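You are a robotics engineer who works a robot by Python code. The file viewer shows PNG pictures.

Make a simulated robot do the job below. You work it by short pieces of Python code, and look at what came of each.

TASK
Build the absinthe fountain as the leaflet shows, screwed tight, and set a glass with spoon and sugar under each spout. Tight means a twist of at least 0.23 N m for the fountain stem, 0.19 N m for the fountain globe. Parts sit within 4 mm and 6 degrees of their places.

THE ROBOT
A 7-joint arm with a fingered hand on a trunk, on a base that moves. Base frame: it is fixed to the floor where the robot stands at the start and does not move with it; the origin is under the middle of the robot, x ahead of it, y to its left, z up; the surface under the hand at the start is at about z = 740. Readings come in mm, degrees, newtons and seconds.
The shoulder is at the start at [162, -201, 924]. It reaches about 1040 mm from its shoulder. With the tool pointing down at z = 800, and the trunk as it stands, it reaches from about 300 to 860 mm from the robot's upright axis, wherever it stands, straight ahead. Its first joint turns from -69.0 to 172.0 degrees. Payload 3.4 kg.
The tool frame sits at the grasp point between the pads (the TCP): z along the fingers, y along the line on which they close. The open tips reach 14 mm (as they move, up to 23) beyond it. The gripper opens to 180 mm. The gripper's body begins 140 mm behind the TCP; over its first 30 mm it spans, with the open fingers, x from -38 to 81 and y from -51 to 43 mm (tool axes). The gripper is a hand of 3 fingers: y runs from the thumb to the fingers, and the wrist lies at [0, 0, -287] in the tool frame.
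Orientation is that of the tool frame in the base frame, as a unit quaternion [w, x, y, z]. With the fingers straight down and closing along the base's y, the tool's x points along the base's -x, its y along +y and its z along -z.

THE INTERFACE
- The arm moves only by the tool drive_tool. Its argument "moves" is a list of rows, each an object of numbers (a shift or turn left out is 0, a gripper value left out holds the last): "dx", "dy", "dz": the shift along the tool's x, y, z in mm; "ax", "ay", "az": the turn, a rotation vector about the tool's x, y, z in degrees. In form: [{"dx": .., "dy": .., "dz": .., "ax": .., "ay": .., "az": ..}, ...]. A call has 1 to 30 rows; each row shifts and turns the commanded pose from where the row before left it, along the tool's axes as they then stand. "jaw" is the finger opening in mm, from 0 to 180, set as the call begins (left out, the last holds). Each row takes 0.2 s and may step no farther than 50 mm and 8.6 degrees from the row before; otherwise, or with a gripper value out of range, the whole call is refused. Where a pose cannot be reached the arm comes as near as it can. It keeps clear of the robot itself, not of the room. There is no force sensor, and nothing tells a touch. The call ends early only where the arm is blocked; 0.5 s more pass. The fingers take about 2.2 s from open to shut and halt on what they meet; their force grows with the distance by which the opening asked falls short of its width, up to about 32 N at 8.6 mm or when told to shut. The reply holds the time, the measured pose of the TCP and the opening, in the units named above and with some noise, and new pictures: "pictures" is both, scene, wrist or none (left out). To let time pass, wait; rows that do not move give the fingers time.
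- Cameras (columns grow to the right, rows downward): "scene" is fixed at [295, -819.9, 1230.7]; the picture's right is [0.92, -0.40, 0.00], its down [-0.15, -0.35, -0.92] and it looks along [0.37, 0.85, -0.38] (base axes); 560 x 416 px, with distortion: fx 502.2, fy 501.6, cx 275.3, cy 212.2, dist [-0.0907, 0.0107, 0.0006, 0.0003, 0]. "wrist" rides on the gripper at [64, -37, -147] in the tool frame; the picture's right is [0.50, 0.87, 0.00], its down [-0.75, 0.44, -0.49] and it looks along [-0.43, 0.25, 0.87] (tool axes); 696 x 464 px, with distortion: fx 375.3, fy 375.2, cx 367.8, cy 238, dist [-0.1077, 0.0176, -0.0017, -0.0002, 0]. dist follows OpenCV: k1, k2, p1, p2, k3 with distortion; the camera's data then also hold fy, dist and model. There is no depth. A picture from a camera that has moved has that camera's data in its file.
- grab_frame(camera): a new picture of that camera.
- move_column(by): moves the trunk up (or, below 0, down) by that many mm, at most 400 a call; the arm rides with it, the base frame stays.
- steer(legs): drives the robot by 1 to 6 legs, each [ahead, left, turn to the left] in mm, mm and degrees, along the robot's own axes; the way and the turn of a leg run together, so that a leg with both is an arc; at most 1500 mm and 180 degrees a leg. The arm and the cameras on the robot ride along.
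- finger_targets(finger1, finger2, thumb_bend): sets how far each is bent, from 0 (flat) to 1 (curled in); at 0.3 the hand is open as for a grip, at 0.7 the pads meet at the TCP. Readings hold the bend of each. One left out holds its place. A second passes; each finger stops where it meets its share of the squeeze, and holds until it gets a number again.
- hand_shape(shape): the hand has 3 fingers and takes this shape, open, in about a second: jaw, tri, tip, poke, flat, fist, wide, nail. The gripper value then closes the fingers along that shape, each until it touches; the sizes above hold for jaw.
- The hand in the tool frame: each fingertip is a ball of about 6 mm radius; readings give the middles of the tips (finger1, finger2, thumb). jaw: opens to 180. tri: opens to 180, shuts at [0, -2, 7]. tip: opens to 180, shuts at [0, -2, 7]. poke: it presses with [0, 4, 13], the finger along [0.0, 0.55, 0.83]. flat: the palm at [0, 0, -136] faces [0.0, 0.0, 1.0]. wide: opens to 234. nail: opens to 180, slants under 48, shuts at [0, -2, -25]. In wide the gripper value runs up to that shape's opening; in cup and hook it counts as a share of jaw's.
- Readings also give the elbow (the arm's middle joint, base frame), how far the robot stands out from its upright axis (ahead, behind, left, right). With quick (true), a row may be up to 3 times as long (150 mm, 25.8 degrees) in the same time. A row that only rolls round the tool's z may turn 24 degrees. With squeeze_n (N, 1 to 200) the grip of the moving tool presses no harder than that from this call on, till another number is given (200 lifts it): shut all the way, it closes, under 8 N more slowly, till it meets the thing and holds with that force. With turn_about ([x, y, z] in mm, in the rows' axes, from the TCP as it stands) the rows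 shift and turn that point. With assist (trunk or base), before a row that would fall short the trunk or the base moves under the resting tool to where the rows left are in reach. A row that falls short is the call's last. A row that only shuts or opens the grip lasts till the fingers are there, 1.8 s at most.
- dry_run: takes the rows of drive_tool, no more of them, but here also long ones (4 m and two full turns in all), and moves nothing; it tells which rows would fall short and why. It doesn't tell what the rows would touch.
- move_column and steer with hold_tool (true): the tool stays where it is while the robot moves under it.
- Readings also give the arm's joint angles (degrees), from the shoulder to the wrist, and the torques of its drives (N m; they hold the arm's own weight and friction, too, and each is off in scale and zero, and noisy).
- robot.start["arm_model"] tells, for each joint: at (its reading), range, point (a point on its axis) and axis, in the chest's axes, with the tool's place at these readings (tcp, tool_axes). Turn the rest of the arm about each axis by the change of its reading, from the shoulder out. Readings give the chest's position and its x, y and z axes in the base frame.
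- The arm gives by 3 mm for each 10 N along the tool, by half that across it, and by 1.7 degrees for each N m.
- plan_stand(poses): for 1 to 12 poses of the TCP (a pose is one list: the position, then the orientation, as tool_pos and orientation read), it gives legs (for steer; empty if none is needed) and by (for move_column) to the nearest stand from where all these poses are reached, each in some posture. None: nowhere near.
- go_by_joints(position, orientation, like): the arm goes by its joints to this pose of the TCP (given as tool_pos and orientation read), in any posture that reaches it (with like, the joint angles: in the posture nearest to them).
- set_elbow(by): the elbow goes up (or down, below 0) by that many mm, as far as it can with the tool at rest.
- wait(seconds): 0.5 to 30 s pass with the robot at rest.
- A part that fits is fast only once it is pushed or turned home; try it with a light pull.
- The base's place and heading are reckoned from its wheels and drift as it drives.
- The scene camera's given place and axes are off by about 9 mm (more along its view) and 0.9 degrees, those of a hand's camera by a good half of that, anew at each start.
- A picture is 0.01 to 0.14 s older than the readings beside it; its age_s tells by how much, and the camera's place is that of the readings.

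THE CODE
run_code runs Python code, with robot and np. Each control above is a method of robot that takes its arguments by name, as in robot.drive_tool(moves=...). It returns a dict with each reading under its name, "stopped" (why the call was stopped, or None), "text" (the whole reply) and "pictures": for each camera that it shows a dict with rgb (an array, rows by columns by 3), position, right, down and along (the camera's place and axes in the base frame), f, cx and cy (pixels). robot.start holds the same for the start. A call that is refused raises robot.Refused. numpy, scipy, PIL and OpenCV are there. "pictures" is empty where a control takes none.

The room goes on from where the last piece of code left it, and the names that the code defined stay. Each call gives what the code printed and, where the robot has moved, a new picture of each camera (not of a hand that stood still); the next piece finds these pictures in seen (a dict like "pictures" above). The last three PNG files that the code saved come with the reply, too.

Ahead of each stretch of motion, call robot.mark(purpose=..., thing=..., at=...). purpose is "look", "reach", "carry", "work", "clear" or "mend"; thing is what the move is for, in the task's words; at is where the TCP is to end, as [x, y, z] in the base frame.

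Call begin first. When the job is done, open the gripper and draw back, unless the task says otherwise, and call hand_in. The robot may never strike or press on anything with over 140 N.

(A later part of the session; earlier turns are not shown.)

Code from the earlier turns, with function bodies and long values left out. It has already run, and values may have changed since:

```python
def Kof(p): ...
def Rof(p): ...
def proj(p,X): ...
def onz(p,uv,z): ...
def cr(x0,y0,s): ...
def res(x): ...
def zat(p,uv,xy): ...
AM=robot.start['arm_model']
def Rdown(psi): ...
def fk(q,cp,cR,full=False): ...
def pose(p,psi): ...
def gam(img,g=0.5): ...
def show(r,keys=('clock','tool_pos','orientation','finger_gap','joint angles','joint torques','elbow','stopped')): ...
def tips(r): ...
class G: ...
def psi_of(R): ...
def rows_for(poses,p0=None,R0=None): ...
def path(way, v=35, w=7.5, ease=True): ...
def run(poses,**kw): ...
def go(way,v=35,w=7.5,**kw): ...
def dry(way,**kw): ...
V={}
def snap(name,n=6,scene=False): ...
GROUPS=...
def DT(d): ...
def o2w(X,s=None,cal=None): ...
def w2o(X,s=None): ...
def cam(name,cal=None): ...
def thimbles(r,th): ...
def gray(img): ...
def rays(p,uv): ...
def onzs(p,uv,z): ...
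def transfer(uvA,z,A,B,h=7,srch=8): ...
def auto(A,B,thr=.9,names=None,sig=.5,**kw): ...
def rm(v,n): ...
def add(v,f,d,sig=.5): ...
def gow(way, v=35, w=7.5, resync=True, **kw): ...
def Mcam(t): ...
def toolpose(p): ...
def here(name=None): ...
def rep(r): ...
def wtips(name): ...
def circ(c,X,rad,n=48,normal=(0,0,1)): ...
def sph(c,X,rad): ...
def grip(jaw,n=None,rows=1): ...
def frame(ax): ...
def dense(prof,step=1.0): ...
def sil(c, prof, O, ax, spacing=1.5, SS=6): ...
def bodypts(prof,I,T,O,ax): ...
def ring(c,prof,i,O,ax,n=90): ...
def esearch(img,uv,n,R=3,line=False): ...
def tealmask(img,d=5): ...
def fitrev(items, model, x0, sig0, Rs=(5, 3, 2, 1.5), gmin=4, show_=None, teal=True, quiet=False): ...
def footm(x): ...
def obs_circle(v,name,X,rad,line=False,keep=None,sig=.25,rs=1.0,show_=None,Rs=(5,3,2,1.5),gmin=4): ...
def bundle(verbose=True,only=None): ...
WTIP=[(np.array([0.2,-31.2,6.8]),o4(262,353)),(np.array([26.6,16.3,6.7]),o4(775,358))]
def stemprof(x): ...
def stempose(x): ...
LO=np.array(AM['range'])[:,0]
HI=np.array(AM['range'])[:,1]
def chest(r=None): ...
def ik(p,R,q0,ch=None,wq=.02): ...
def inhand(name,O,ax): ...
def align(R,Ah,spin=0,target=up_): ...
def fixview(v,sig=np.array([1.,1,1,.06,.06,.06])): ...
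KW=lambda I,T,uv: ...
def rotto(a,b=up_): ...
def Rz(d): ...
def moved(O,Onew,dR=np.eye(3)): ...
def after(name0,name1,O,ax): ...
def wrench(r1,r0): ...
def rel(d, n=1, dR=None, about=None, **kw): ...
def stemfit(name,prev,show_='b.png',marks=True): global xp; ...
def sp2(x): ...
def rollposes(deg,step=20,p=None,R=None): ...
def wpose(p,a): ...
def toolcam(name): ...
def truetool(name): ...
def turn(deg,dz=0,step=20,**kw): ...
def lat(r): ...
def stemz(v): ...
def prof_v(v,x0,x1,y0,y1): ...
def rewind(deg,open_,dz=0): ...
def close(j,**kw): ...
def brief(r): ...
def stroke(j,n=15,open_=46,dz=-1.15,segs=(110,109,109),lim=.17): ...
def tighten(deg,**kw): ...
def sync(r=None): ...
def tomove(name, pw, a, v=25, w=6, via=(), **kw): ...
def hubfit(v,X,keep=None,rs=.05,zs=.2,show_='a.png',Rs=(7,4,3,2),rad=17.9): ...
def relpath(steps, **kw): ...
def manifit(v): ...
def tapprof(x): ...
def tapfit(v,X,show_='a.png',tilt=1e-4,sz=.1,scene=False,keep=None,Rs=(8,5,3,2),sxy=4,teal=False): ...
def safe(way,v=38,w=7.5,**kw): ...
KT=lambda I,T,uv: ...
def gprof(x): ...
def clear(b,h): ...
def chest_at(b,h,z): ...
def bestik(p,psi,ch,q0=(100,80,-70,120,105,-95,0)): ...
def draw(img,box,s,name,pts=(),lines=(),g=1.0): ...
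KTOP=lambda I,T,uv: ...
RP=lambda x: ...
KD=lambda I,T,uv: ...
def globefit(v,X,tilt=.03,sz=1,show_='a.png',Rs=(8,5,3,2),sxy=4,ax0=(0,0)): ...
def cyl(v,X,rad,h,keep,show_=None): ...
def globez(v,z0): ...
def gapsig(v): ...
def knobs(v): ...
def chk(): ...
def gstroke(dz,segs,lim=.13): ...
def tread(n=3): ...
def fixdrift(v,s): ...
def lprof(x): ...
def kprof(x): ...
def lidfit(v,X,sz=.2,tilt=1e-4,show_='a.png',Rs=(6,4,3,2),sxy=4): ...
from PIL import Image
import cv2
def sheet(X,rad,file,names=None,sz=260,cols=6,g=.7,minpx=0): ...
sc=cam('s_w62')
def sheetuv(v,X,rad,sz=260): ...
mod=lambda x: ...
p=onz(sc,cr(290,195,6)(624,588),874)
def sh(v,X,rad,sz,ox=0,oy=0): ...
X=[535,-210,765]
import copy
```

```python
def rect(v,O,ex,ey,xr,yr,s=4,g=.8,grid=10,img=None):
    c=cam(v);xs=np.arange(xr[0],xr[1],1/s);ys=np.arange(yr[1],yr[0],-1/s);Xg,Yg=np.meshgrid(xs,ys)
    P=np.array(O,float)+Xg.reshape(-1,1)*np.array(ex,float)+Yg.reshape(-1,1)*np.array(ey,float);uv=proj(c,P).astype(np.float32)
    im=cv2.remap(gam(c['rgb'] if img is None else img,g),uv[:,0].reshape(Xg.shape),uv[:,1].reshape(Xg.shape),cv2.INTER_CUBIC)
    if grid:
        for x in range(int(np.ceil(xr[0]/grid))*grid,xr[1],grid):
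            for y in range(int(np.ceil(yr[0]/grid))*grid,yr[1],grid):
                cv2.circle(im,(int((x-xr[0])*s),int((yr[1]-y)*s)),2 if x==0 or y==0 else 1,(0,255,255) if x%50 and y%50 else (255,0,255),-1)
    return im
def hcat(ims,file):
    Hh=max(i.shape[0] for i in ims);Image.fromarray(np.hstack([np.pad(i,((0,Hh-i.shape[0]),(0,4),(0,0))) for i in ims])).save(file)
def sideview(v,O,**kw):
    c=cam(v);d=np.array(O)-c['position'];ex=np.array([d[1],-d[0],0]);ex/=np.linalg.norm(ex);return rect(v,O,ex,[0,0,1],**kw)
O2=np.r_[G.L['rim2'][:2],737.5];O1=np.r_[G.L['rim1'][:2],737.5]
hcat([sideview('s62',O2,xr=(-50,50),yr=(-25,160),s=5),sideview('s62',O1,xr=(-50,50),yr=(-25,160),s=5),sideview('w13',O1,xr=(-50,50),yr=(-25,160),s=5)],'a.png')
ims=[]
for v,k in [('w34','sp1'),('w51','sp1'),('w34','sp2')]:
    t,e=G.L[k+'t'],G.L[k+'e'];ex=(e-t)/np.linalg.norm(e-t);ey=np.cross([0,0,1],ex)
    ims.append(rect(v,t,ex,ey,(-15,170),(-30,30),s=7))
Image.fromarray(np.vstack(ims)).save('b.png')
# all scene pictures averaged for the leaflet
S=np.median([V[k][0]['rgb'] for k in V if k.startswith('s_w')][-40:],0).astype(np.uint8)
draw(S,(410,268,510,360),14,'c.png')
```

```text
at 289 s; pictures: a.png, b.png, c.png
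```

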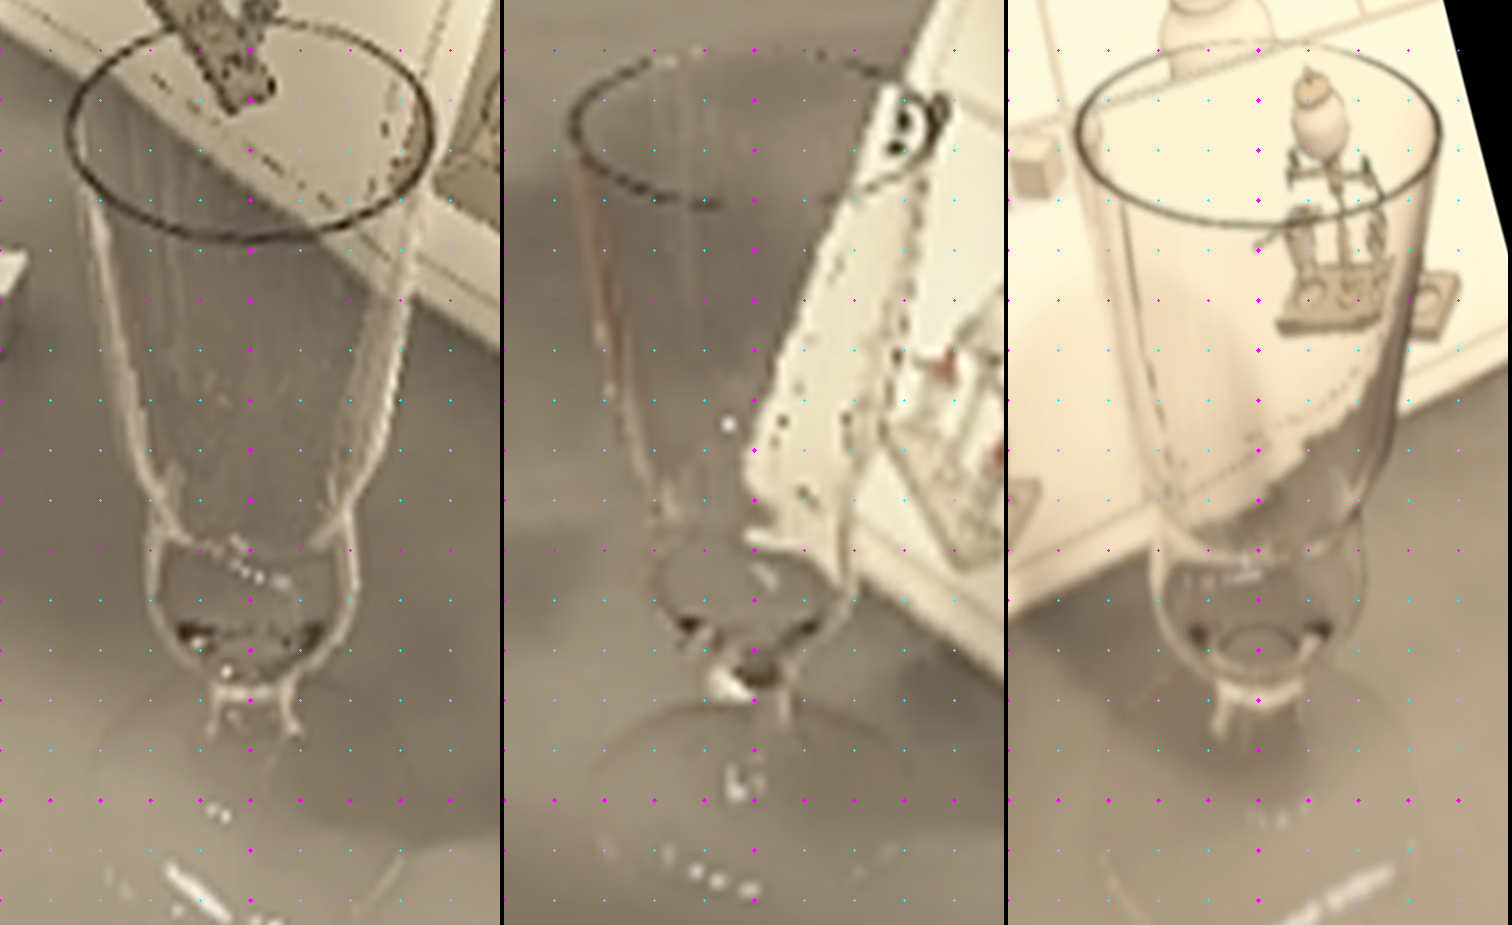

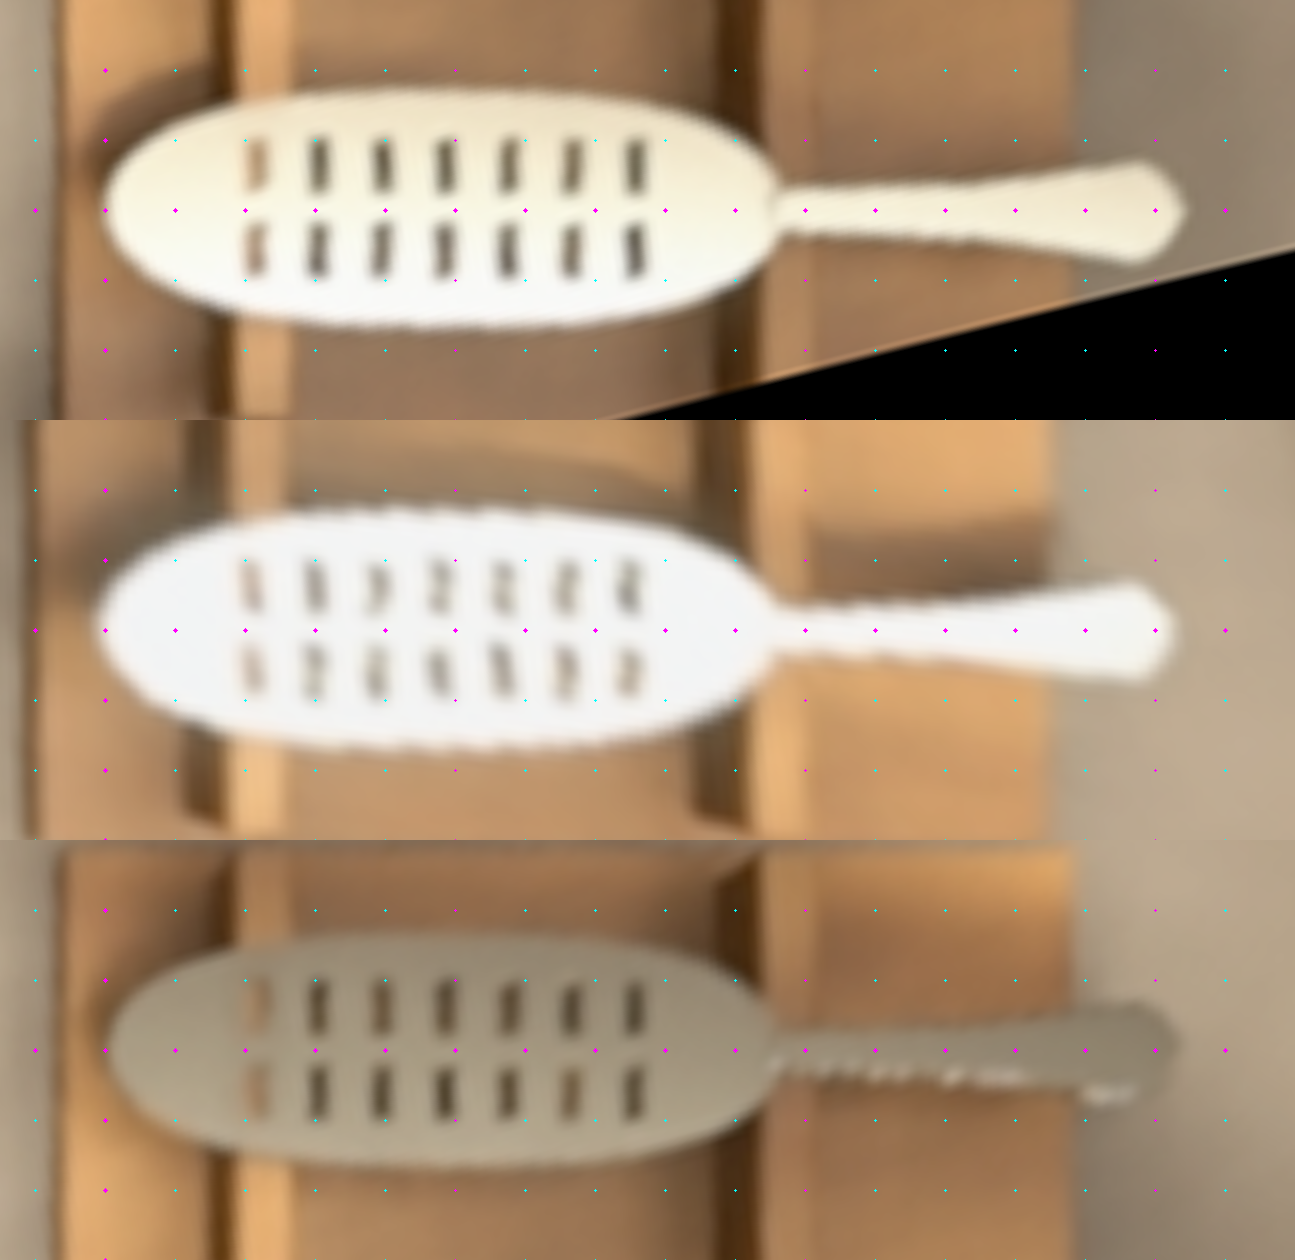

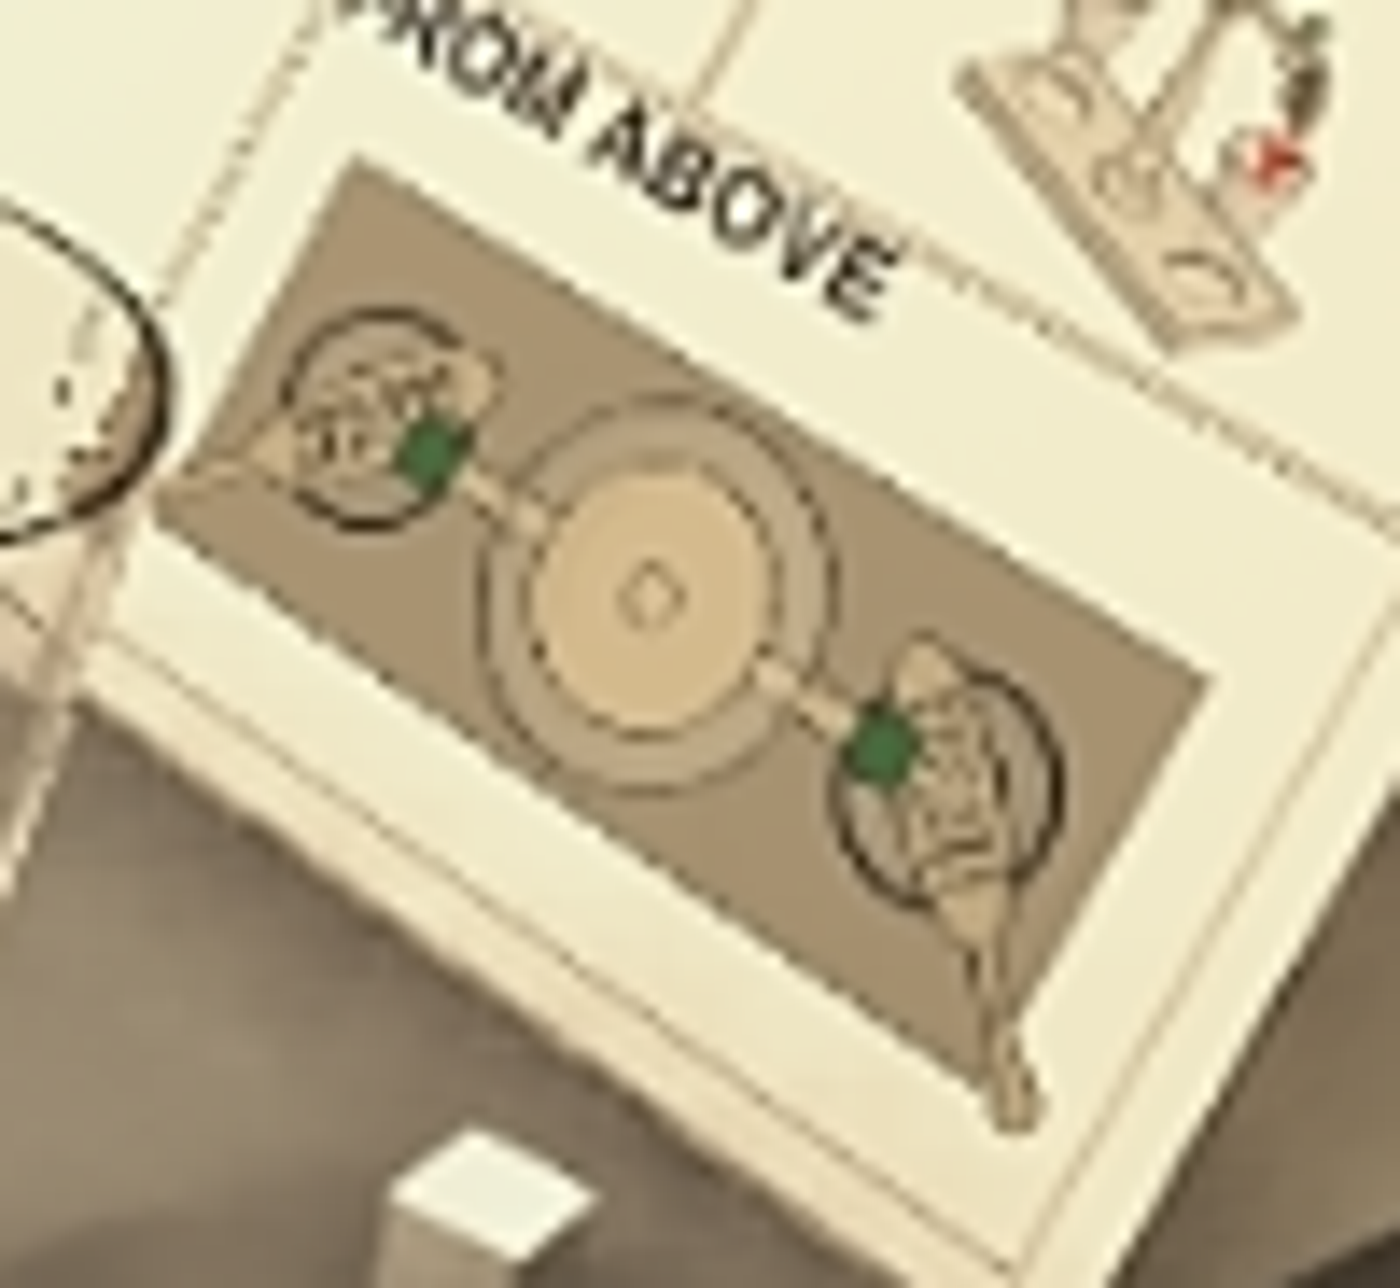

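```python
f=cr(410,268,14)
cs=np.array([f(357,152),f(1216,682),f(980,1092),f(143,512)])
sc=cam('s62')
und=cv2.undistortPointsIter(cs.reshape(-1,1,2).astype(float),Kof(sc),np.array(sc['dist']),None,None,(3,50,1e-9)).reshape(-1,2)
Hm=cv2.getPerspectiveTransform(np.float32([[-175,70],[175,70],[175,-70],[-175,-70]]),np.float32(und))
def leaf(img,c,Hm,s=3.5,xr=(-215,215),yr=(-110,90)):
    xs=np.arange(xr[0],xr[1],1/s);ys=np.arange(yr[1],yr[0],-1/s);Xg,Yg=np.meshgrid(xs,ys)
    q=np.c_[Xg.ravel(),Yg.ravel(),np.ones(Xg.size)]@Hm.T;q/=q[:,2:]
    uv=proj(c,c['position']+q@Rof(c).T).astype(np.float32)
    im=cv2.remap(img,uv[:,0].reshape(Xg.shape),uv[:,1].reshape(Xg.shape),cv2.INTER_CUBIC)
    P=lambda x,y:(int(round((x-xr[0])*s)),int(round((yr[1]-y)*s)))
    return im,P
im,P=leaf(S,sc,Hm);im0=im.copy()
for sg in (-1,1):
    cv2.circle(im,P(120*sg,0),int(36*3.5),(0,255,255),1)
    for a in (45,50,55):
        d=np.array([sg*np.cos(np.radians(a)),-np.sin(np.radians(a))]);c0=np.array([120*sg,0])
        cv2.line(im,P(*(c0-48.5*d)),P(*(c0+105*d)),(255,0,255),1)
Image.fromarray(np.vstack([im0,im])).save('a.png')
# leaflet pose
print(onz(sc,cr(0,0,2.5)(1216,916),737.5),onz(sc,cr(0,0,2.5)(805,625),737.5))
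draw(S,(330,110,560,375),6,'b.png')
```

```text
[ 807.74 -407.11  737.5 ] [761.25  15.36 737.5 ]
at 289 s; pictures: a.png, b.png
```

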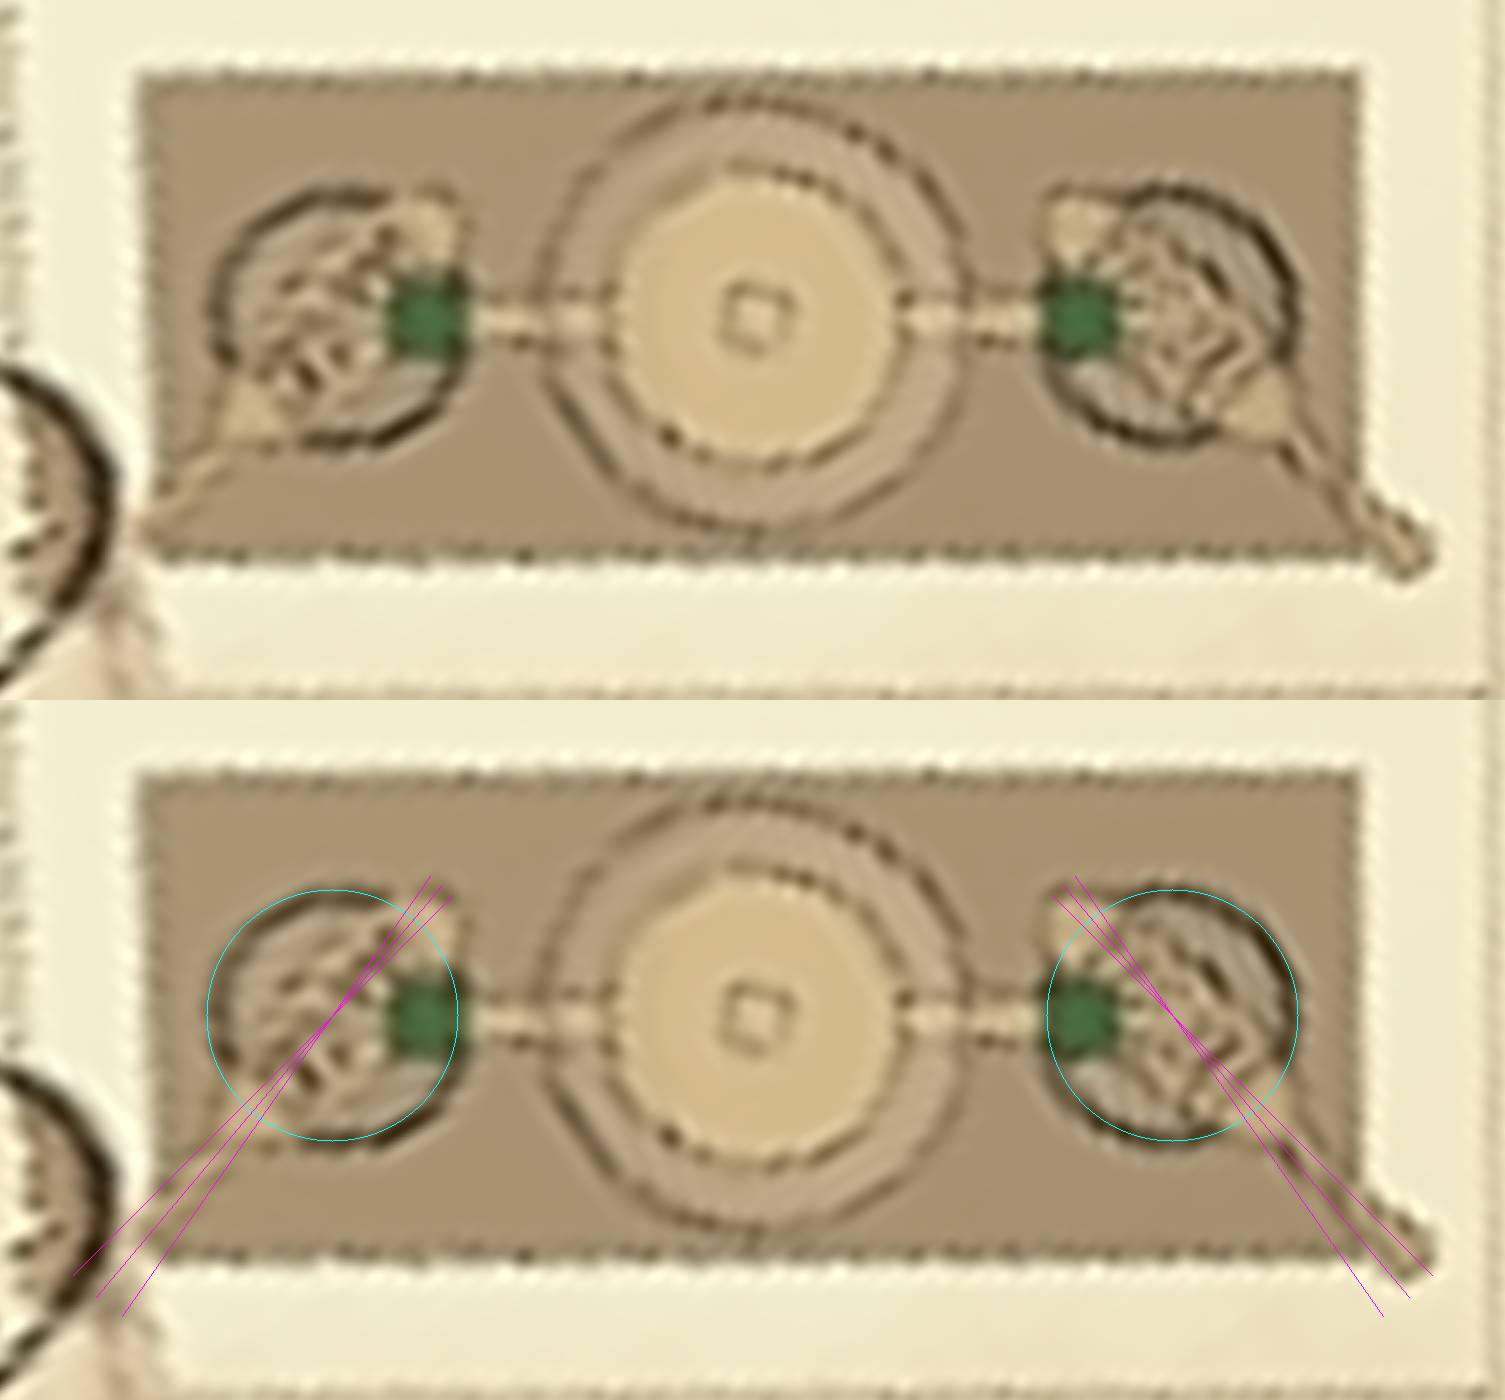

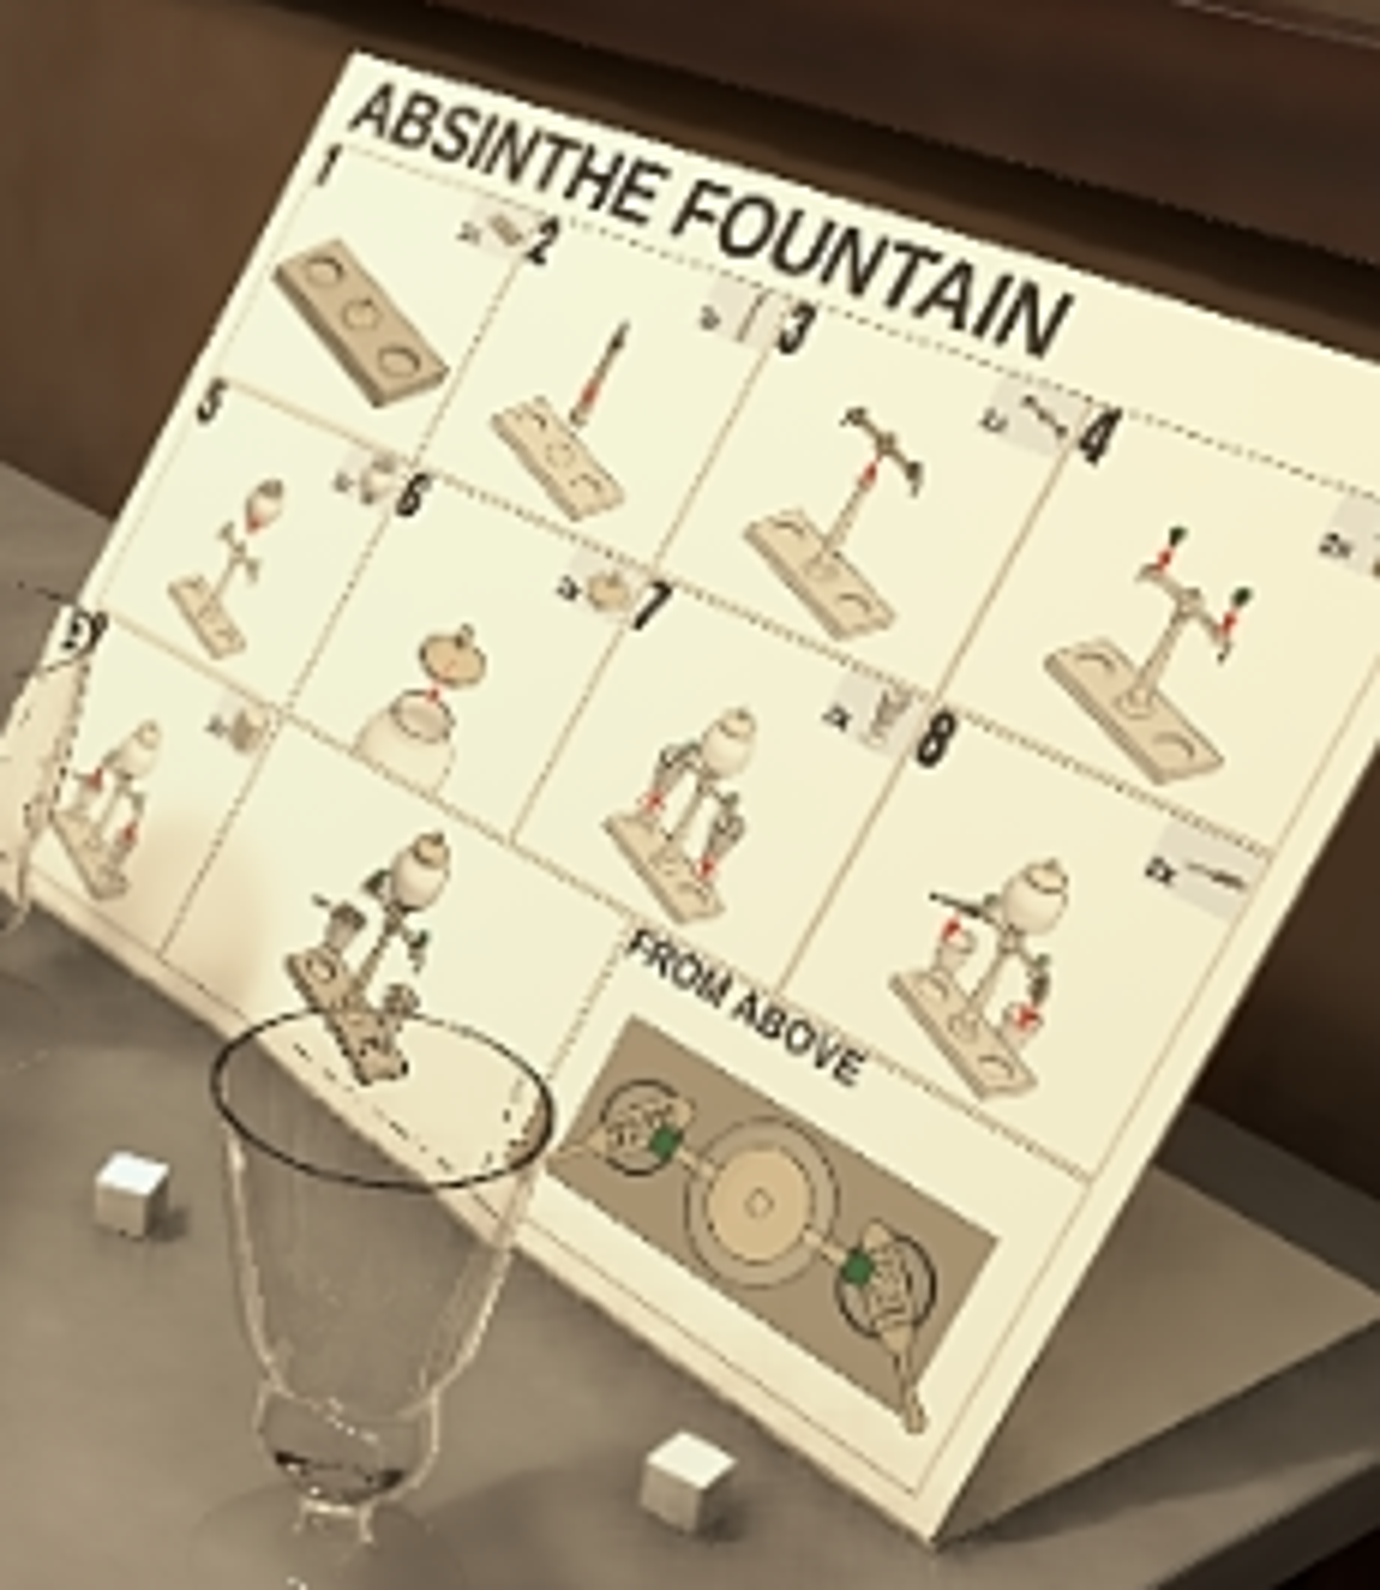

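```python
for v in V:
    if v[0]=='w': 
        r=V[v][2]
        try: print(v,r['finger_gap'],r['bend'],np.round(r['tool_pos']),end=' | ')
        except Exception as e: print(v,'?',end=' | ')
print()
print(G.cal['th'],WTIP)
def toolview(v,ex,ey,xr,yr,s,img='s',O=(0,0,0)):
    p,R=here(v);return rect(('s_'+v) if img=='s' else v,p+R@np.array(O,float),R@np.array(ex,float),R@np.array(ey,float),xr,yr,s)
```

```text
w0 180.0 [0.3, 0.3, 0.3] [ 310.  302. 1056.] | w1 180.0 [0.3, 0.3, 0.3] [ 558.  147. 1094.] | w2 180.0 [0.3, 0.3, 0.3] [ 560.  159. 1092.] | w3 99.5 [0.48, 0.48, 0.48] [ 730.  232. 1020.] | w4 51.4 [0.59, 0.59, 0.58] [730. 232. 891.] | w4b 51.5 [0.59, 0.59, 0.58] [730. 232. 891.] | w5 16.6 [0.67, 0.69, 0.66] [732. 228. 890.] | w6 16.9 [0.67, 0.69, 0.66] [515. 106. 952.] | w7 0.0 [0.83, 0.81, 0.79] [518. 107. 951.] | w7b 0.0 [0.83, 0.81, 0.79] [518. 107. 951.] | w8 0.0 [0.84, 0.82, 0.79] [503. 111. 941.] | w9 0.0 [0.84, 0.82, 0.79] [501. 113. 932.] | w10 0.0 [0.84, 0.82, 0.79] [500. 113. 923.] | w11 0.0 [0.84, 0.82, 0.79] [501. 114. 921.] | w12 0.0 [0.84, 0.82, 0.78] [522. 121. 920.] | w13 0.0 [0.84, 0.82, 0.78] [535. 107. 920.] | w14 0.0 [0.84, 0.82, 0.78] [535. 107. 921.] | w15 71.2 [0.54, 0.54, 0.54] [532. 107. 920.] | w16 55.7 [0.58, 0.58, 0.58] [515. 106. 981.] | w17 29.6 [0.65, 0.65, 0.64] [518. 106. 978.] | w18 24.4 [0.64, 0.64, 0.65] [517. 106. 977.] | w19 28.8 [0.65, 0.65, 0.63] [516. 105. 977.] | w20 70.8 [0.54, 0.54, 0.54] [517. 107. 979.] | w21 74.8 [0.53, 0.54, 0.53] [517. 513. 875.] | w22 55.9 [0.58, 0.58, 0.57] [520. 512. 808.] | w23 34.4 [0.63, 0.64, 0.62] [518. 510. 810.] | w24 33.2 [0.63, 0.64, 0.63] [515. 510. 850.] | w25 32.8 [0.63, 0.64, 0.63] [ 517.  102. 1052.] | w26 32.6 [0.63, 0.64, 0.63] [ 516.  105. 1035.] | w27 32.2 [0.63, 0.64, 0.63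] [ 515.  104. 1002.] | w28 32.7 [0.63, 0.64, 0.63] [ 516.  104. 1000.] | w29 37.7 [0.62, 0.62, 0.62] [517. 104. 998.] | w30 61.4 [0.56, 0.56, 0.56] [459. 330. 835.] | w31 46.1 [0.6, 0.6, 0.6] [460. 326. 789.] | w32 21.1 [0.66, 0.66, 0.65] [463. 327. 791.] | w33 21.0 [0.66, 0.66, 0.65] [463. 328. 821.] | w34 20.8 [0.66, 0.66, 0.65] [ 537.   13. 1050.] | w35 20.8 [0.66, 0.66, 0.65] [ 542.   12. 1032.] | w36 22.3 [0.66, 0.66, 0.65] [ 542.   13. 1020.] | w37 22.1 [0.66, 0.67, 0.65] [ 542.   12. 1014.] | w38 22.3 [0.66, 0.67, 0.65] [ 543.   13. 1022.] | w39 56.3 [0.58, 0.58, 0.57] [ 542.   13. 1055.] | w40 56.3 [0.58, 0.58, 0.57] [346. 641. 827.] | w41 45.7 [0.6, 0.6, 0.6] [345. 635. 777.] | w42 22.5 [0.66, 0.66, 0.65] [346. 636. 778.] | w43 22.0 [0.66, 0.66, 0.65] [ 496.  199. 1053.] | w44 21.9 [0.66, 0.66, 0.65] [ 494.  197. 1030.] | w45 55.4 [0.58, 0.58, 0.58] [ 495.  195. 1055.] | w46 162.2 [0.34, 0.35, 0.34] [ 804.  598. 1003.] | w47 162.2 [0.34, 0.35, 0.34] [850. 627. 842.] | w48 117.0 [0.44, 0.45, 0.44] [850. 626. 840.] | w49 117.0 [0.44, 0.45, 0.44] [840. 620. 876.] | w50 117.3 [0.44, 0.45, 0.44] [ 749.  469. 1096.] | w51 117.0 [0.44, 0.45, 0.44] [ 518.  108. 1132.] | w52 117.0 [0.44, 0.45, 0.44] [ 521.  105. 1112.] | w53 116.9 [0.44, 0.45, 0.44] [ 518.  106. 1106.] | w54 155.8 [0.35, 0.36, 0.36] [ 519.  105. 1190.] | w55 56.1 [0.58, 0.58, 0.57] [427. 579. 865.] | w56 56.1 [0.58, 0.58, 0.57] [427. 579. 866.] | w57 41.8 [0.61, 0.61, 0.61] [428. 582. 798.] | w58 17.6 [0.67, 0.67, 0.66] [426. 580. 840.] | w59 17.6 [0.68, 0.68, 0.66] [ 521.  106. 1209.] | w60 18.0 [0.68, 0.67, 0.66] [ 517.  108. 1186.] | w61 59.3 [0.57, 0.57, 0.57] [ 517.  107. 1222.] | w62 59.3 [0.57, 0.57, 0.57] [ 517.  107. 1222.] | 
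[ 4.89 -6.4 ] [(array([  0.2, -31.2,   6.8]), (315.125, 177.875)), (array([26.6, 16.3,  6.7]), (443.375, 179.125))]
at 289 s; pictures: none, as the robot has not moved
```

```python
UF=np.array([[.866,.5,0],[-.866,.5,0],[0,-1,0]])
def fplane(v,i,xr=(-15,100),yr=(-30,110),s=5):
    p,R=here(v);im=rect(v,p,R@UF[i],-R[:,2],xr,yr,s,g=.7)
    t=np.array(V[v][2]['fingertips'][i]);P=lambda x,y:(int((x-xr[0])*s),int((yr[1]-y)*s))
    cv2.circle(im,P(t@UF[i],-t[2]),int(6*s),(255,0,0),1);return im
hcat([fplane(v,2) for v in ['w0','w39','w38']],'a.png')
def sview(v,xr=(-110,110),yr=(-30,310),s=3):
    p,R=here(v);return sideview('s_'+v,p,xr=xr,yr=yr,s=s,g=.6)
hcat([sview('w34',yr=(-30,230)),sview('w39',yr=(-30,230))],'b.png')
hcat([sview('w20'),sview('w22')],'c.png')
```

```text
at 289 s; pictures: a.png, b.png, c.png
```

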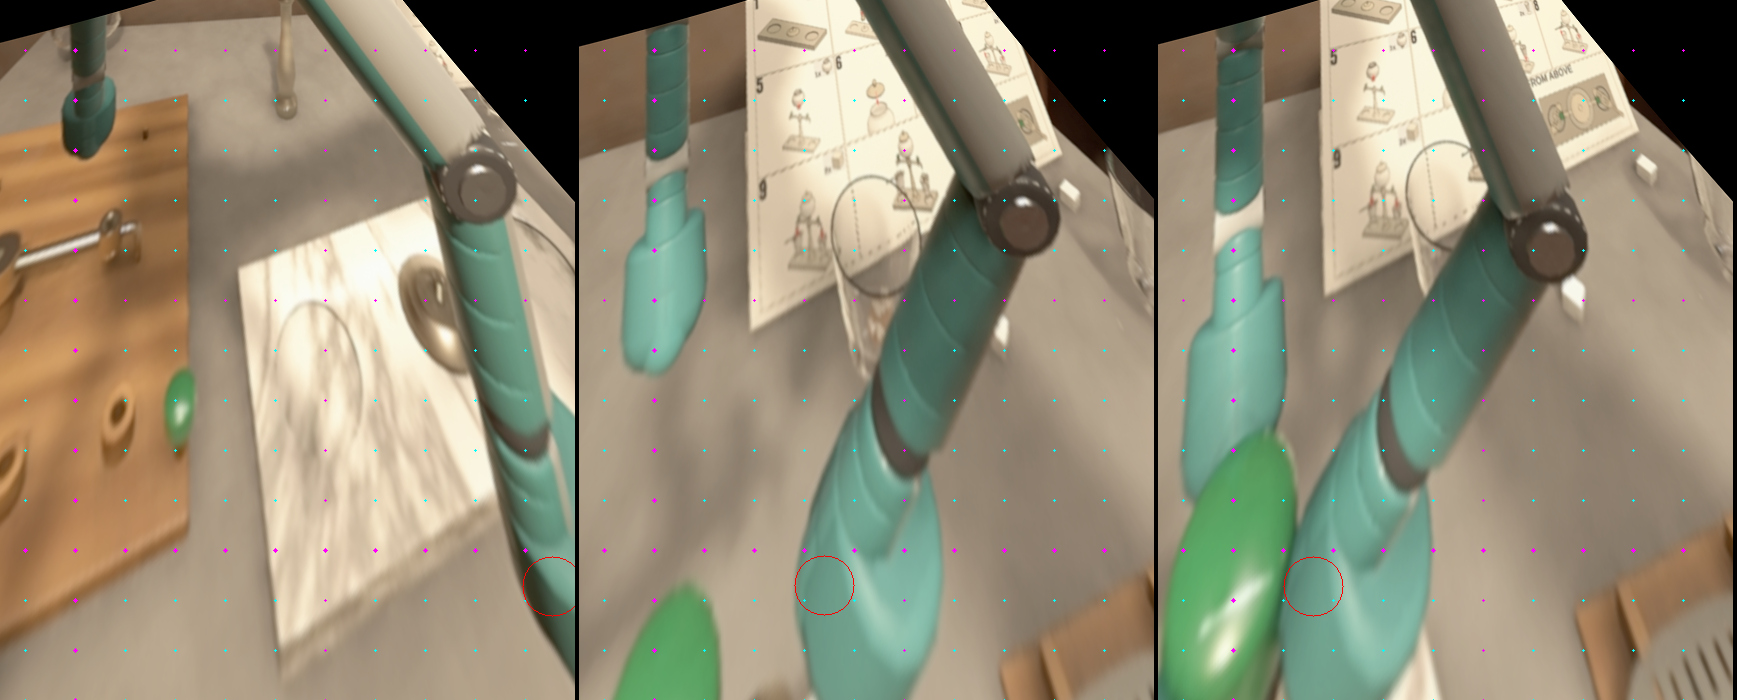

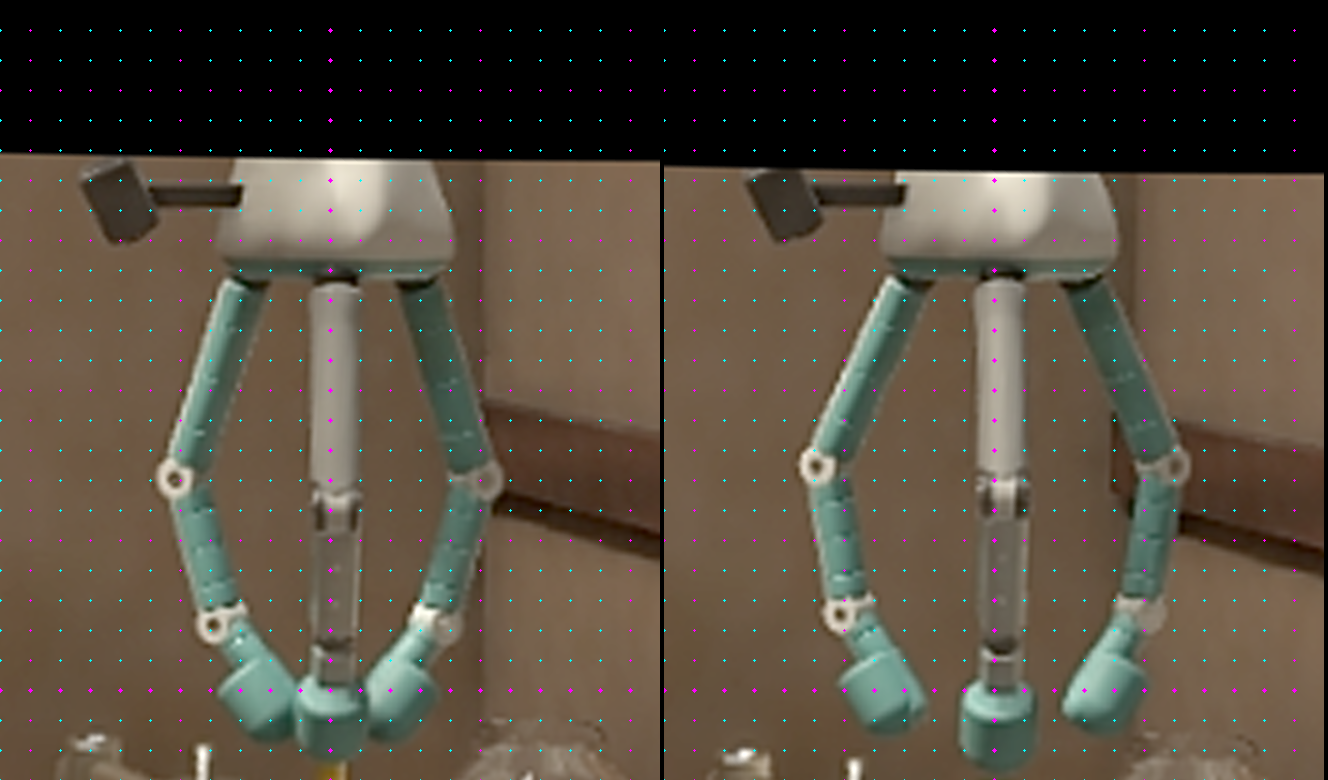

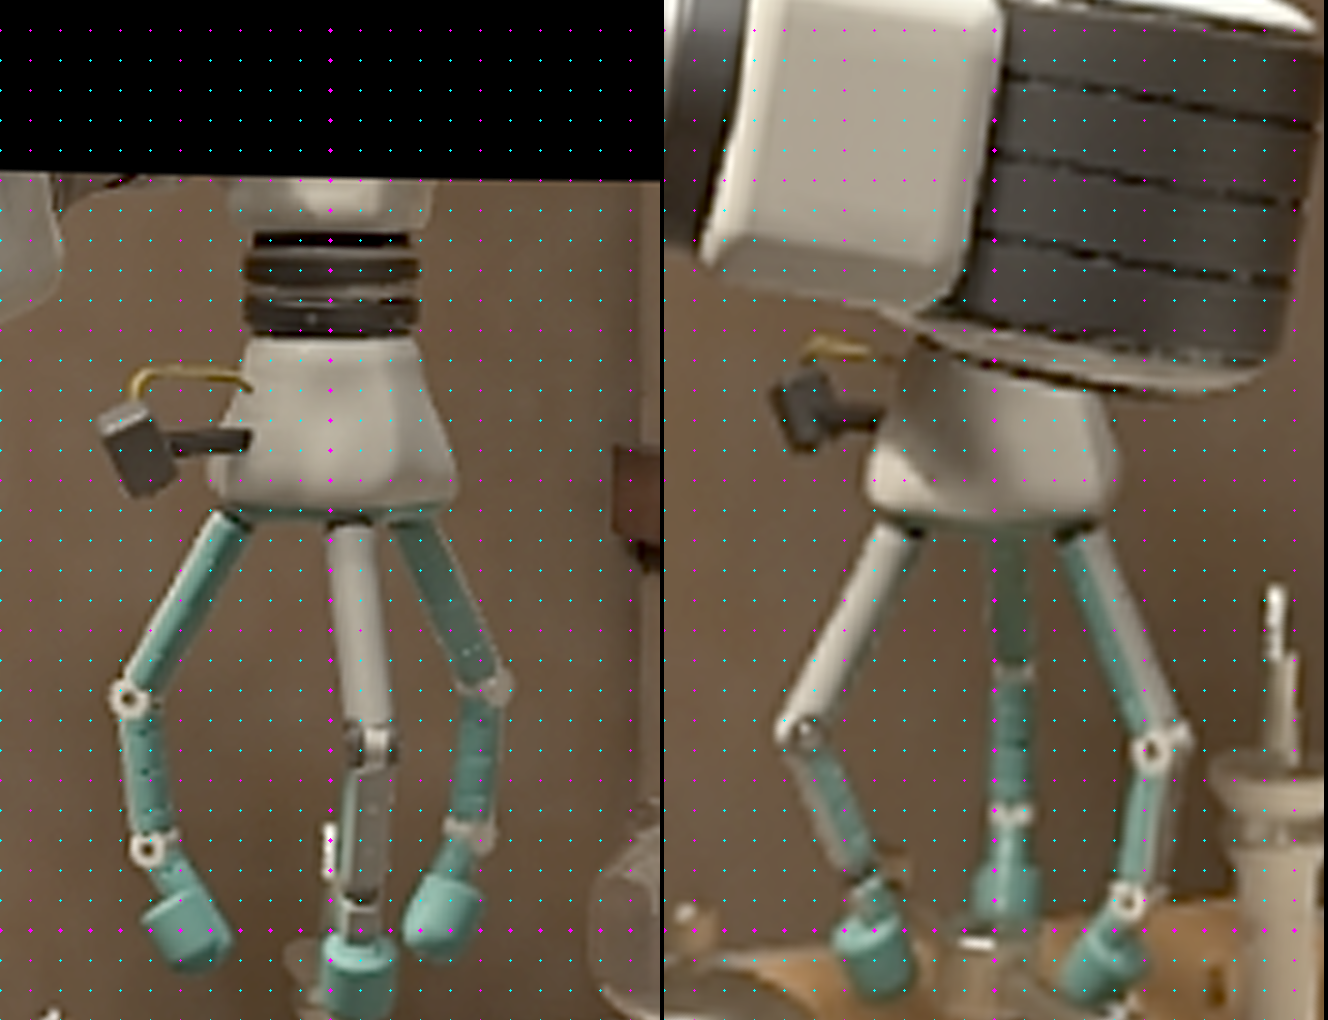

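```python
print(AM); print(LO,HI)
def armpts(r,s):
    P,RR,pts=fk(r['joint angles'],*chest(r),True);return [o2w(p[0],s) for p in pts],o2w(P,s)
ims=[]
for v in ['s_w4','s_w22','s_w31','s_w41','s_w13','s_w57']:
    pts,P=armpts(V[v][2],V[v][1]);c=cam(v)
    uv=proj(c,pts+[P]);im=draw(c['rgb'],(0,0,400,260),2,None,pts=list(uv),lines=[uv,circ(c,pts[5],50,normal=pts[5]-c['position']),circ(c,(pts[3]+pts[5])/2,60,normal=pts[5]-c['position'])],g=.7);ims.append(im)
Image.fromarray(np.vstack([np.hstack(ims[i:i+2]) for i in (0,2,4)])).save('a.png')
draw(V['s0'][0]['rgb'],(0,0,560,416),2,'b.png',g=.7);
```

```text
{'at': [166.35, -23.58, -52.14, 72.06, 129.29, -112.36, 28.57], 'range': [[-66.0, 170.0], [-23.0, 147.0], [-147.0, 147.0], [2.0, 144.0], [-164.0, 164.0], [-115.0, 115.0], [-172.0, 172.0]], 'point': [[15.3, -126.1, -1.1], [15.3, -201.0, -1.1], [39.8, -154.8, 101.9], [75.3, -23.8, 336.7], [23.4, 73.5, 378.9], [-64.0, 301.3, 435.8], [-37.2, 301.3, 387.8]], 'axis': [[0.0, -1.0, 0.0], [0.9729, 0.0, -0.2311], [0.2118, 0.4001, 0.8917], [-0.7114, -0.5625, 0.4213], [-0.5723, 0.8116, 0.1173], [0.7662, 0.4783, 0.4292], [0.488, 0.0015, -0.8729]], 'slides': [False, False, False, False, False, False, False], 'tcp': [76.1, 301.7, 185.1], 'tool_axes': [[-0.8729, 0.0, -0.488], [-0.0008, 1.0, 0.0013], [0.488, 0.0015, -0.8729]]}
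[ -66.  -23. -147.    2. -164. -115. -172.] [170. 147. 147. 144. 164. 115. 172.]
at 289 s; pictures: a.png, b.png
```

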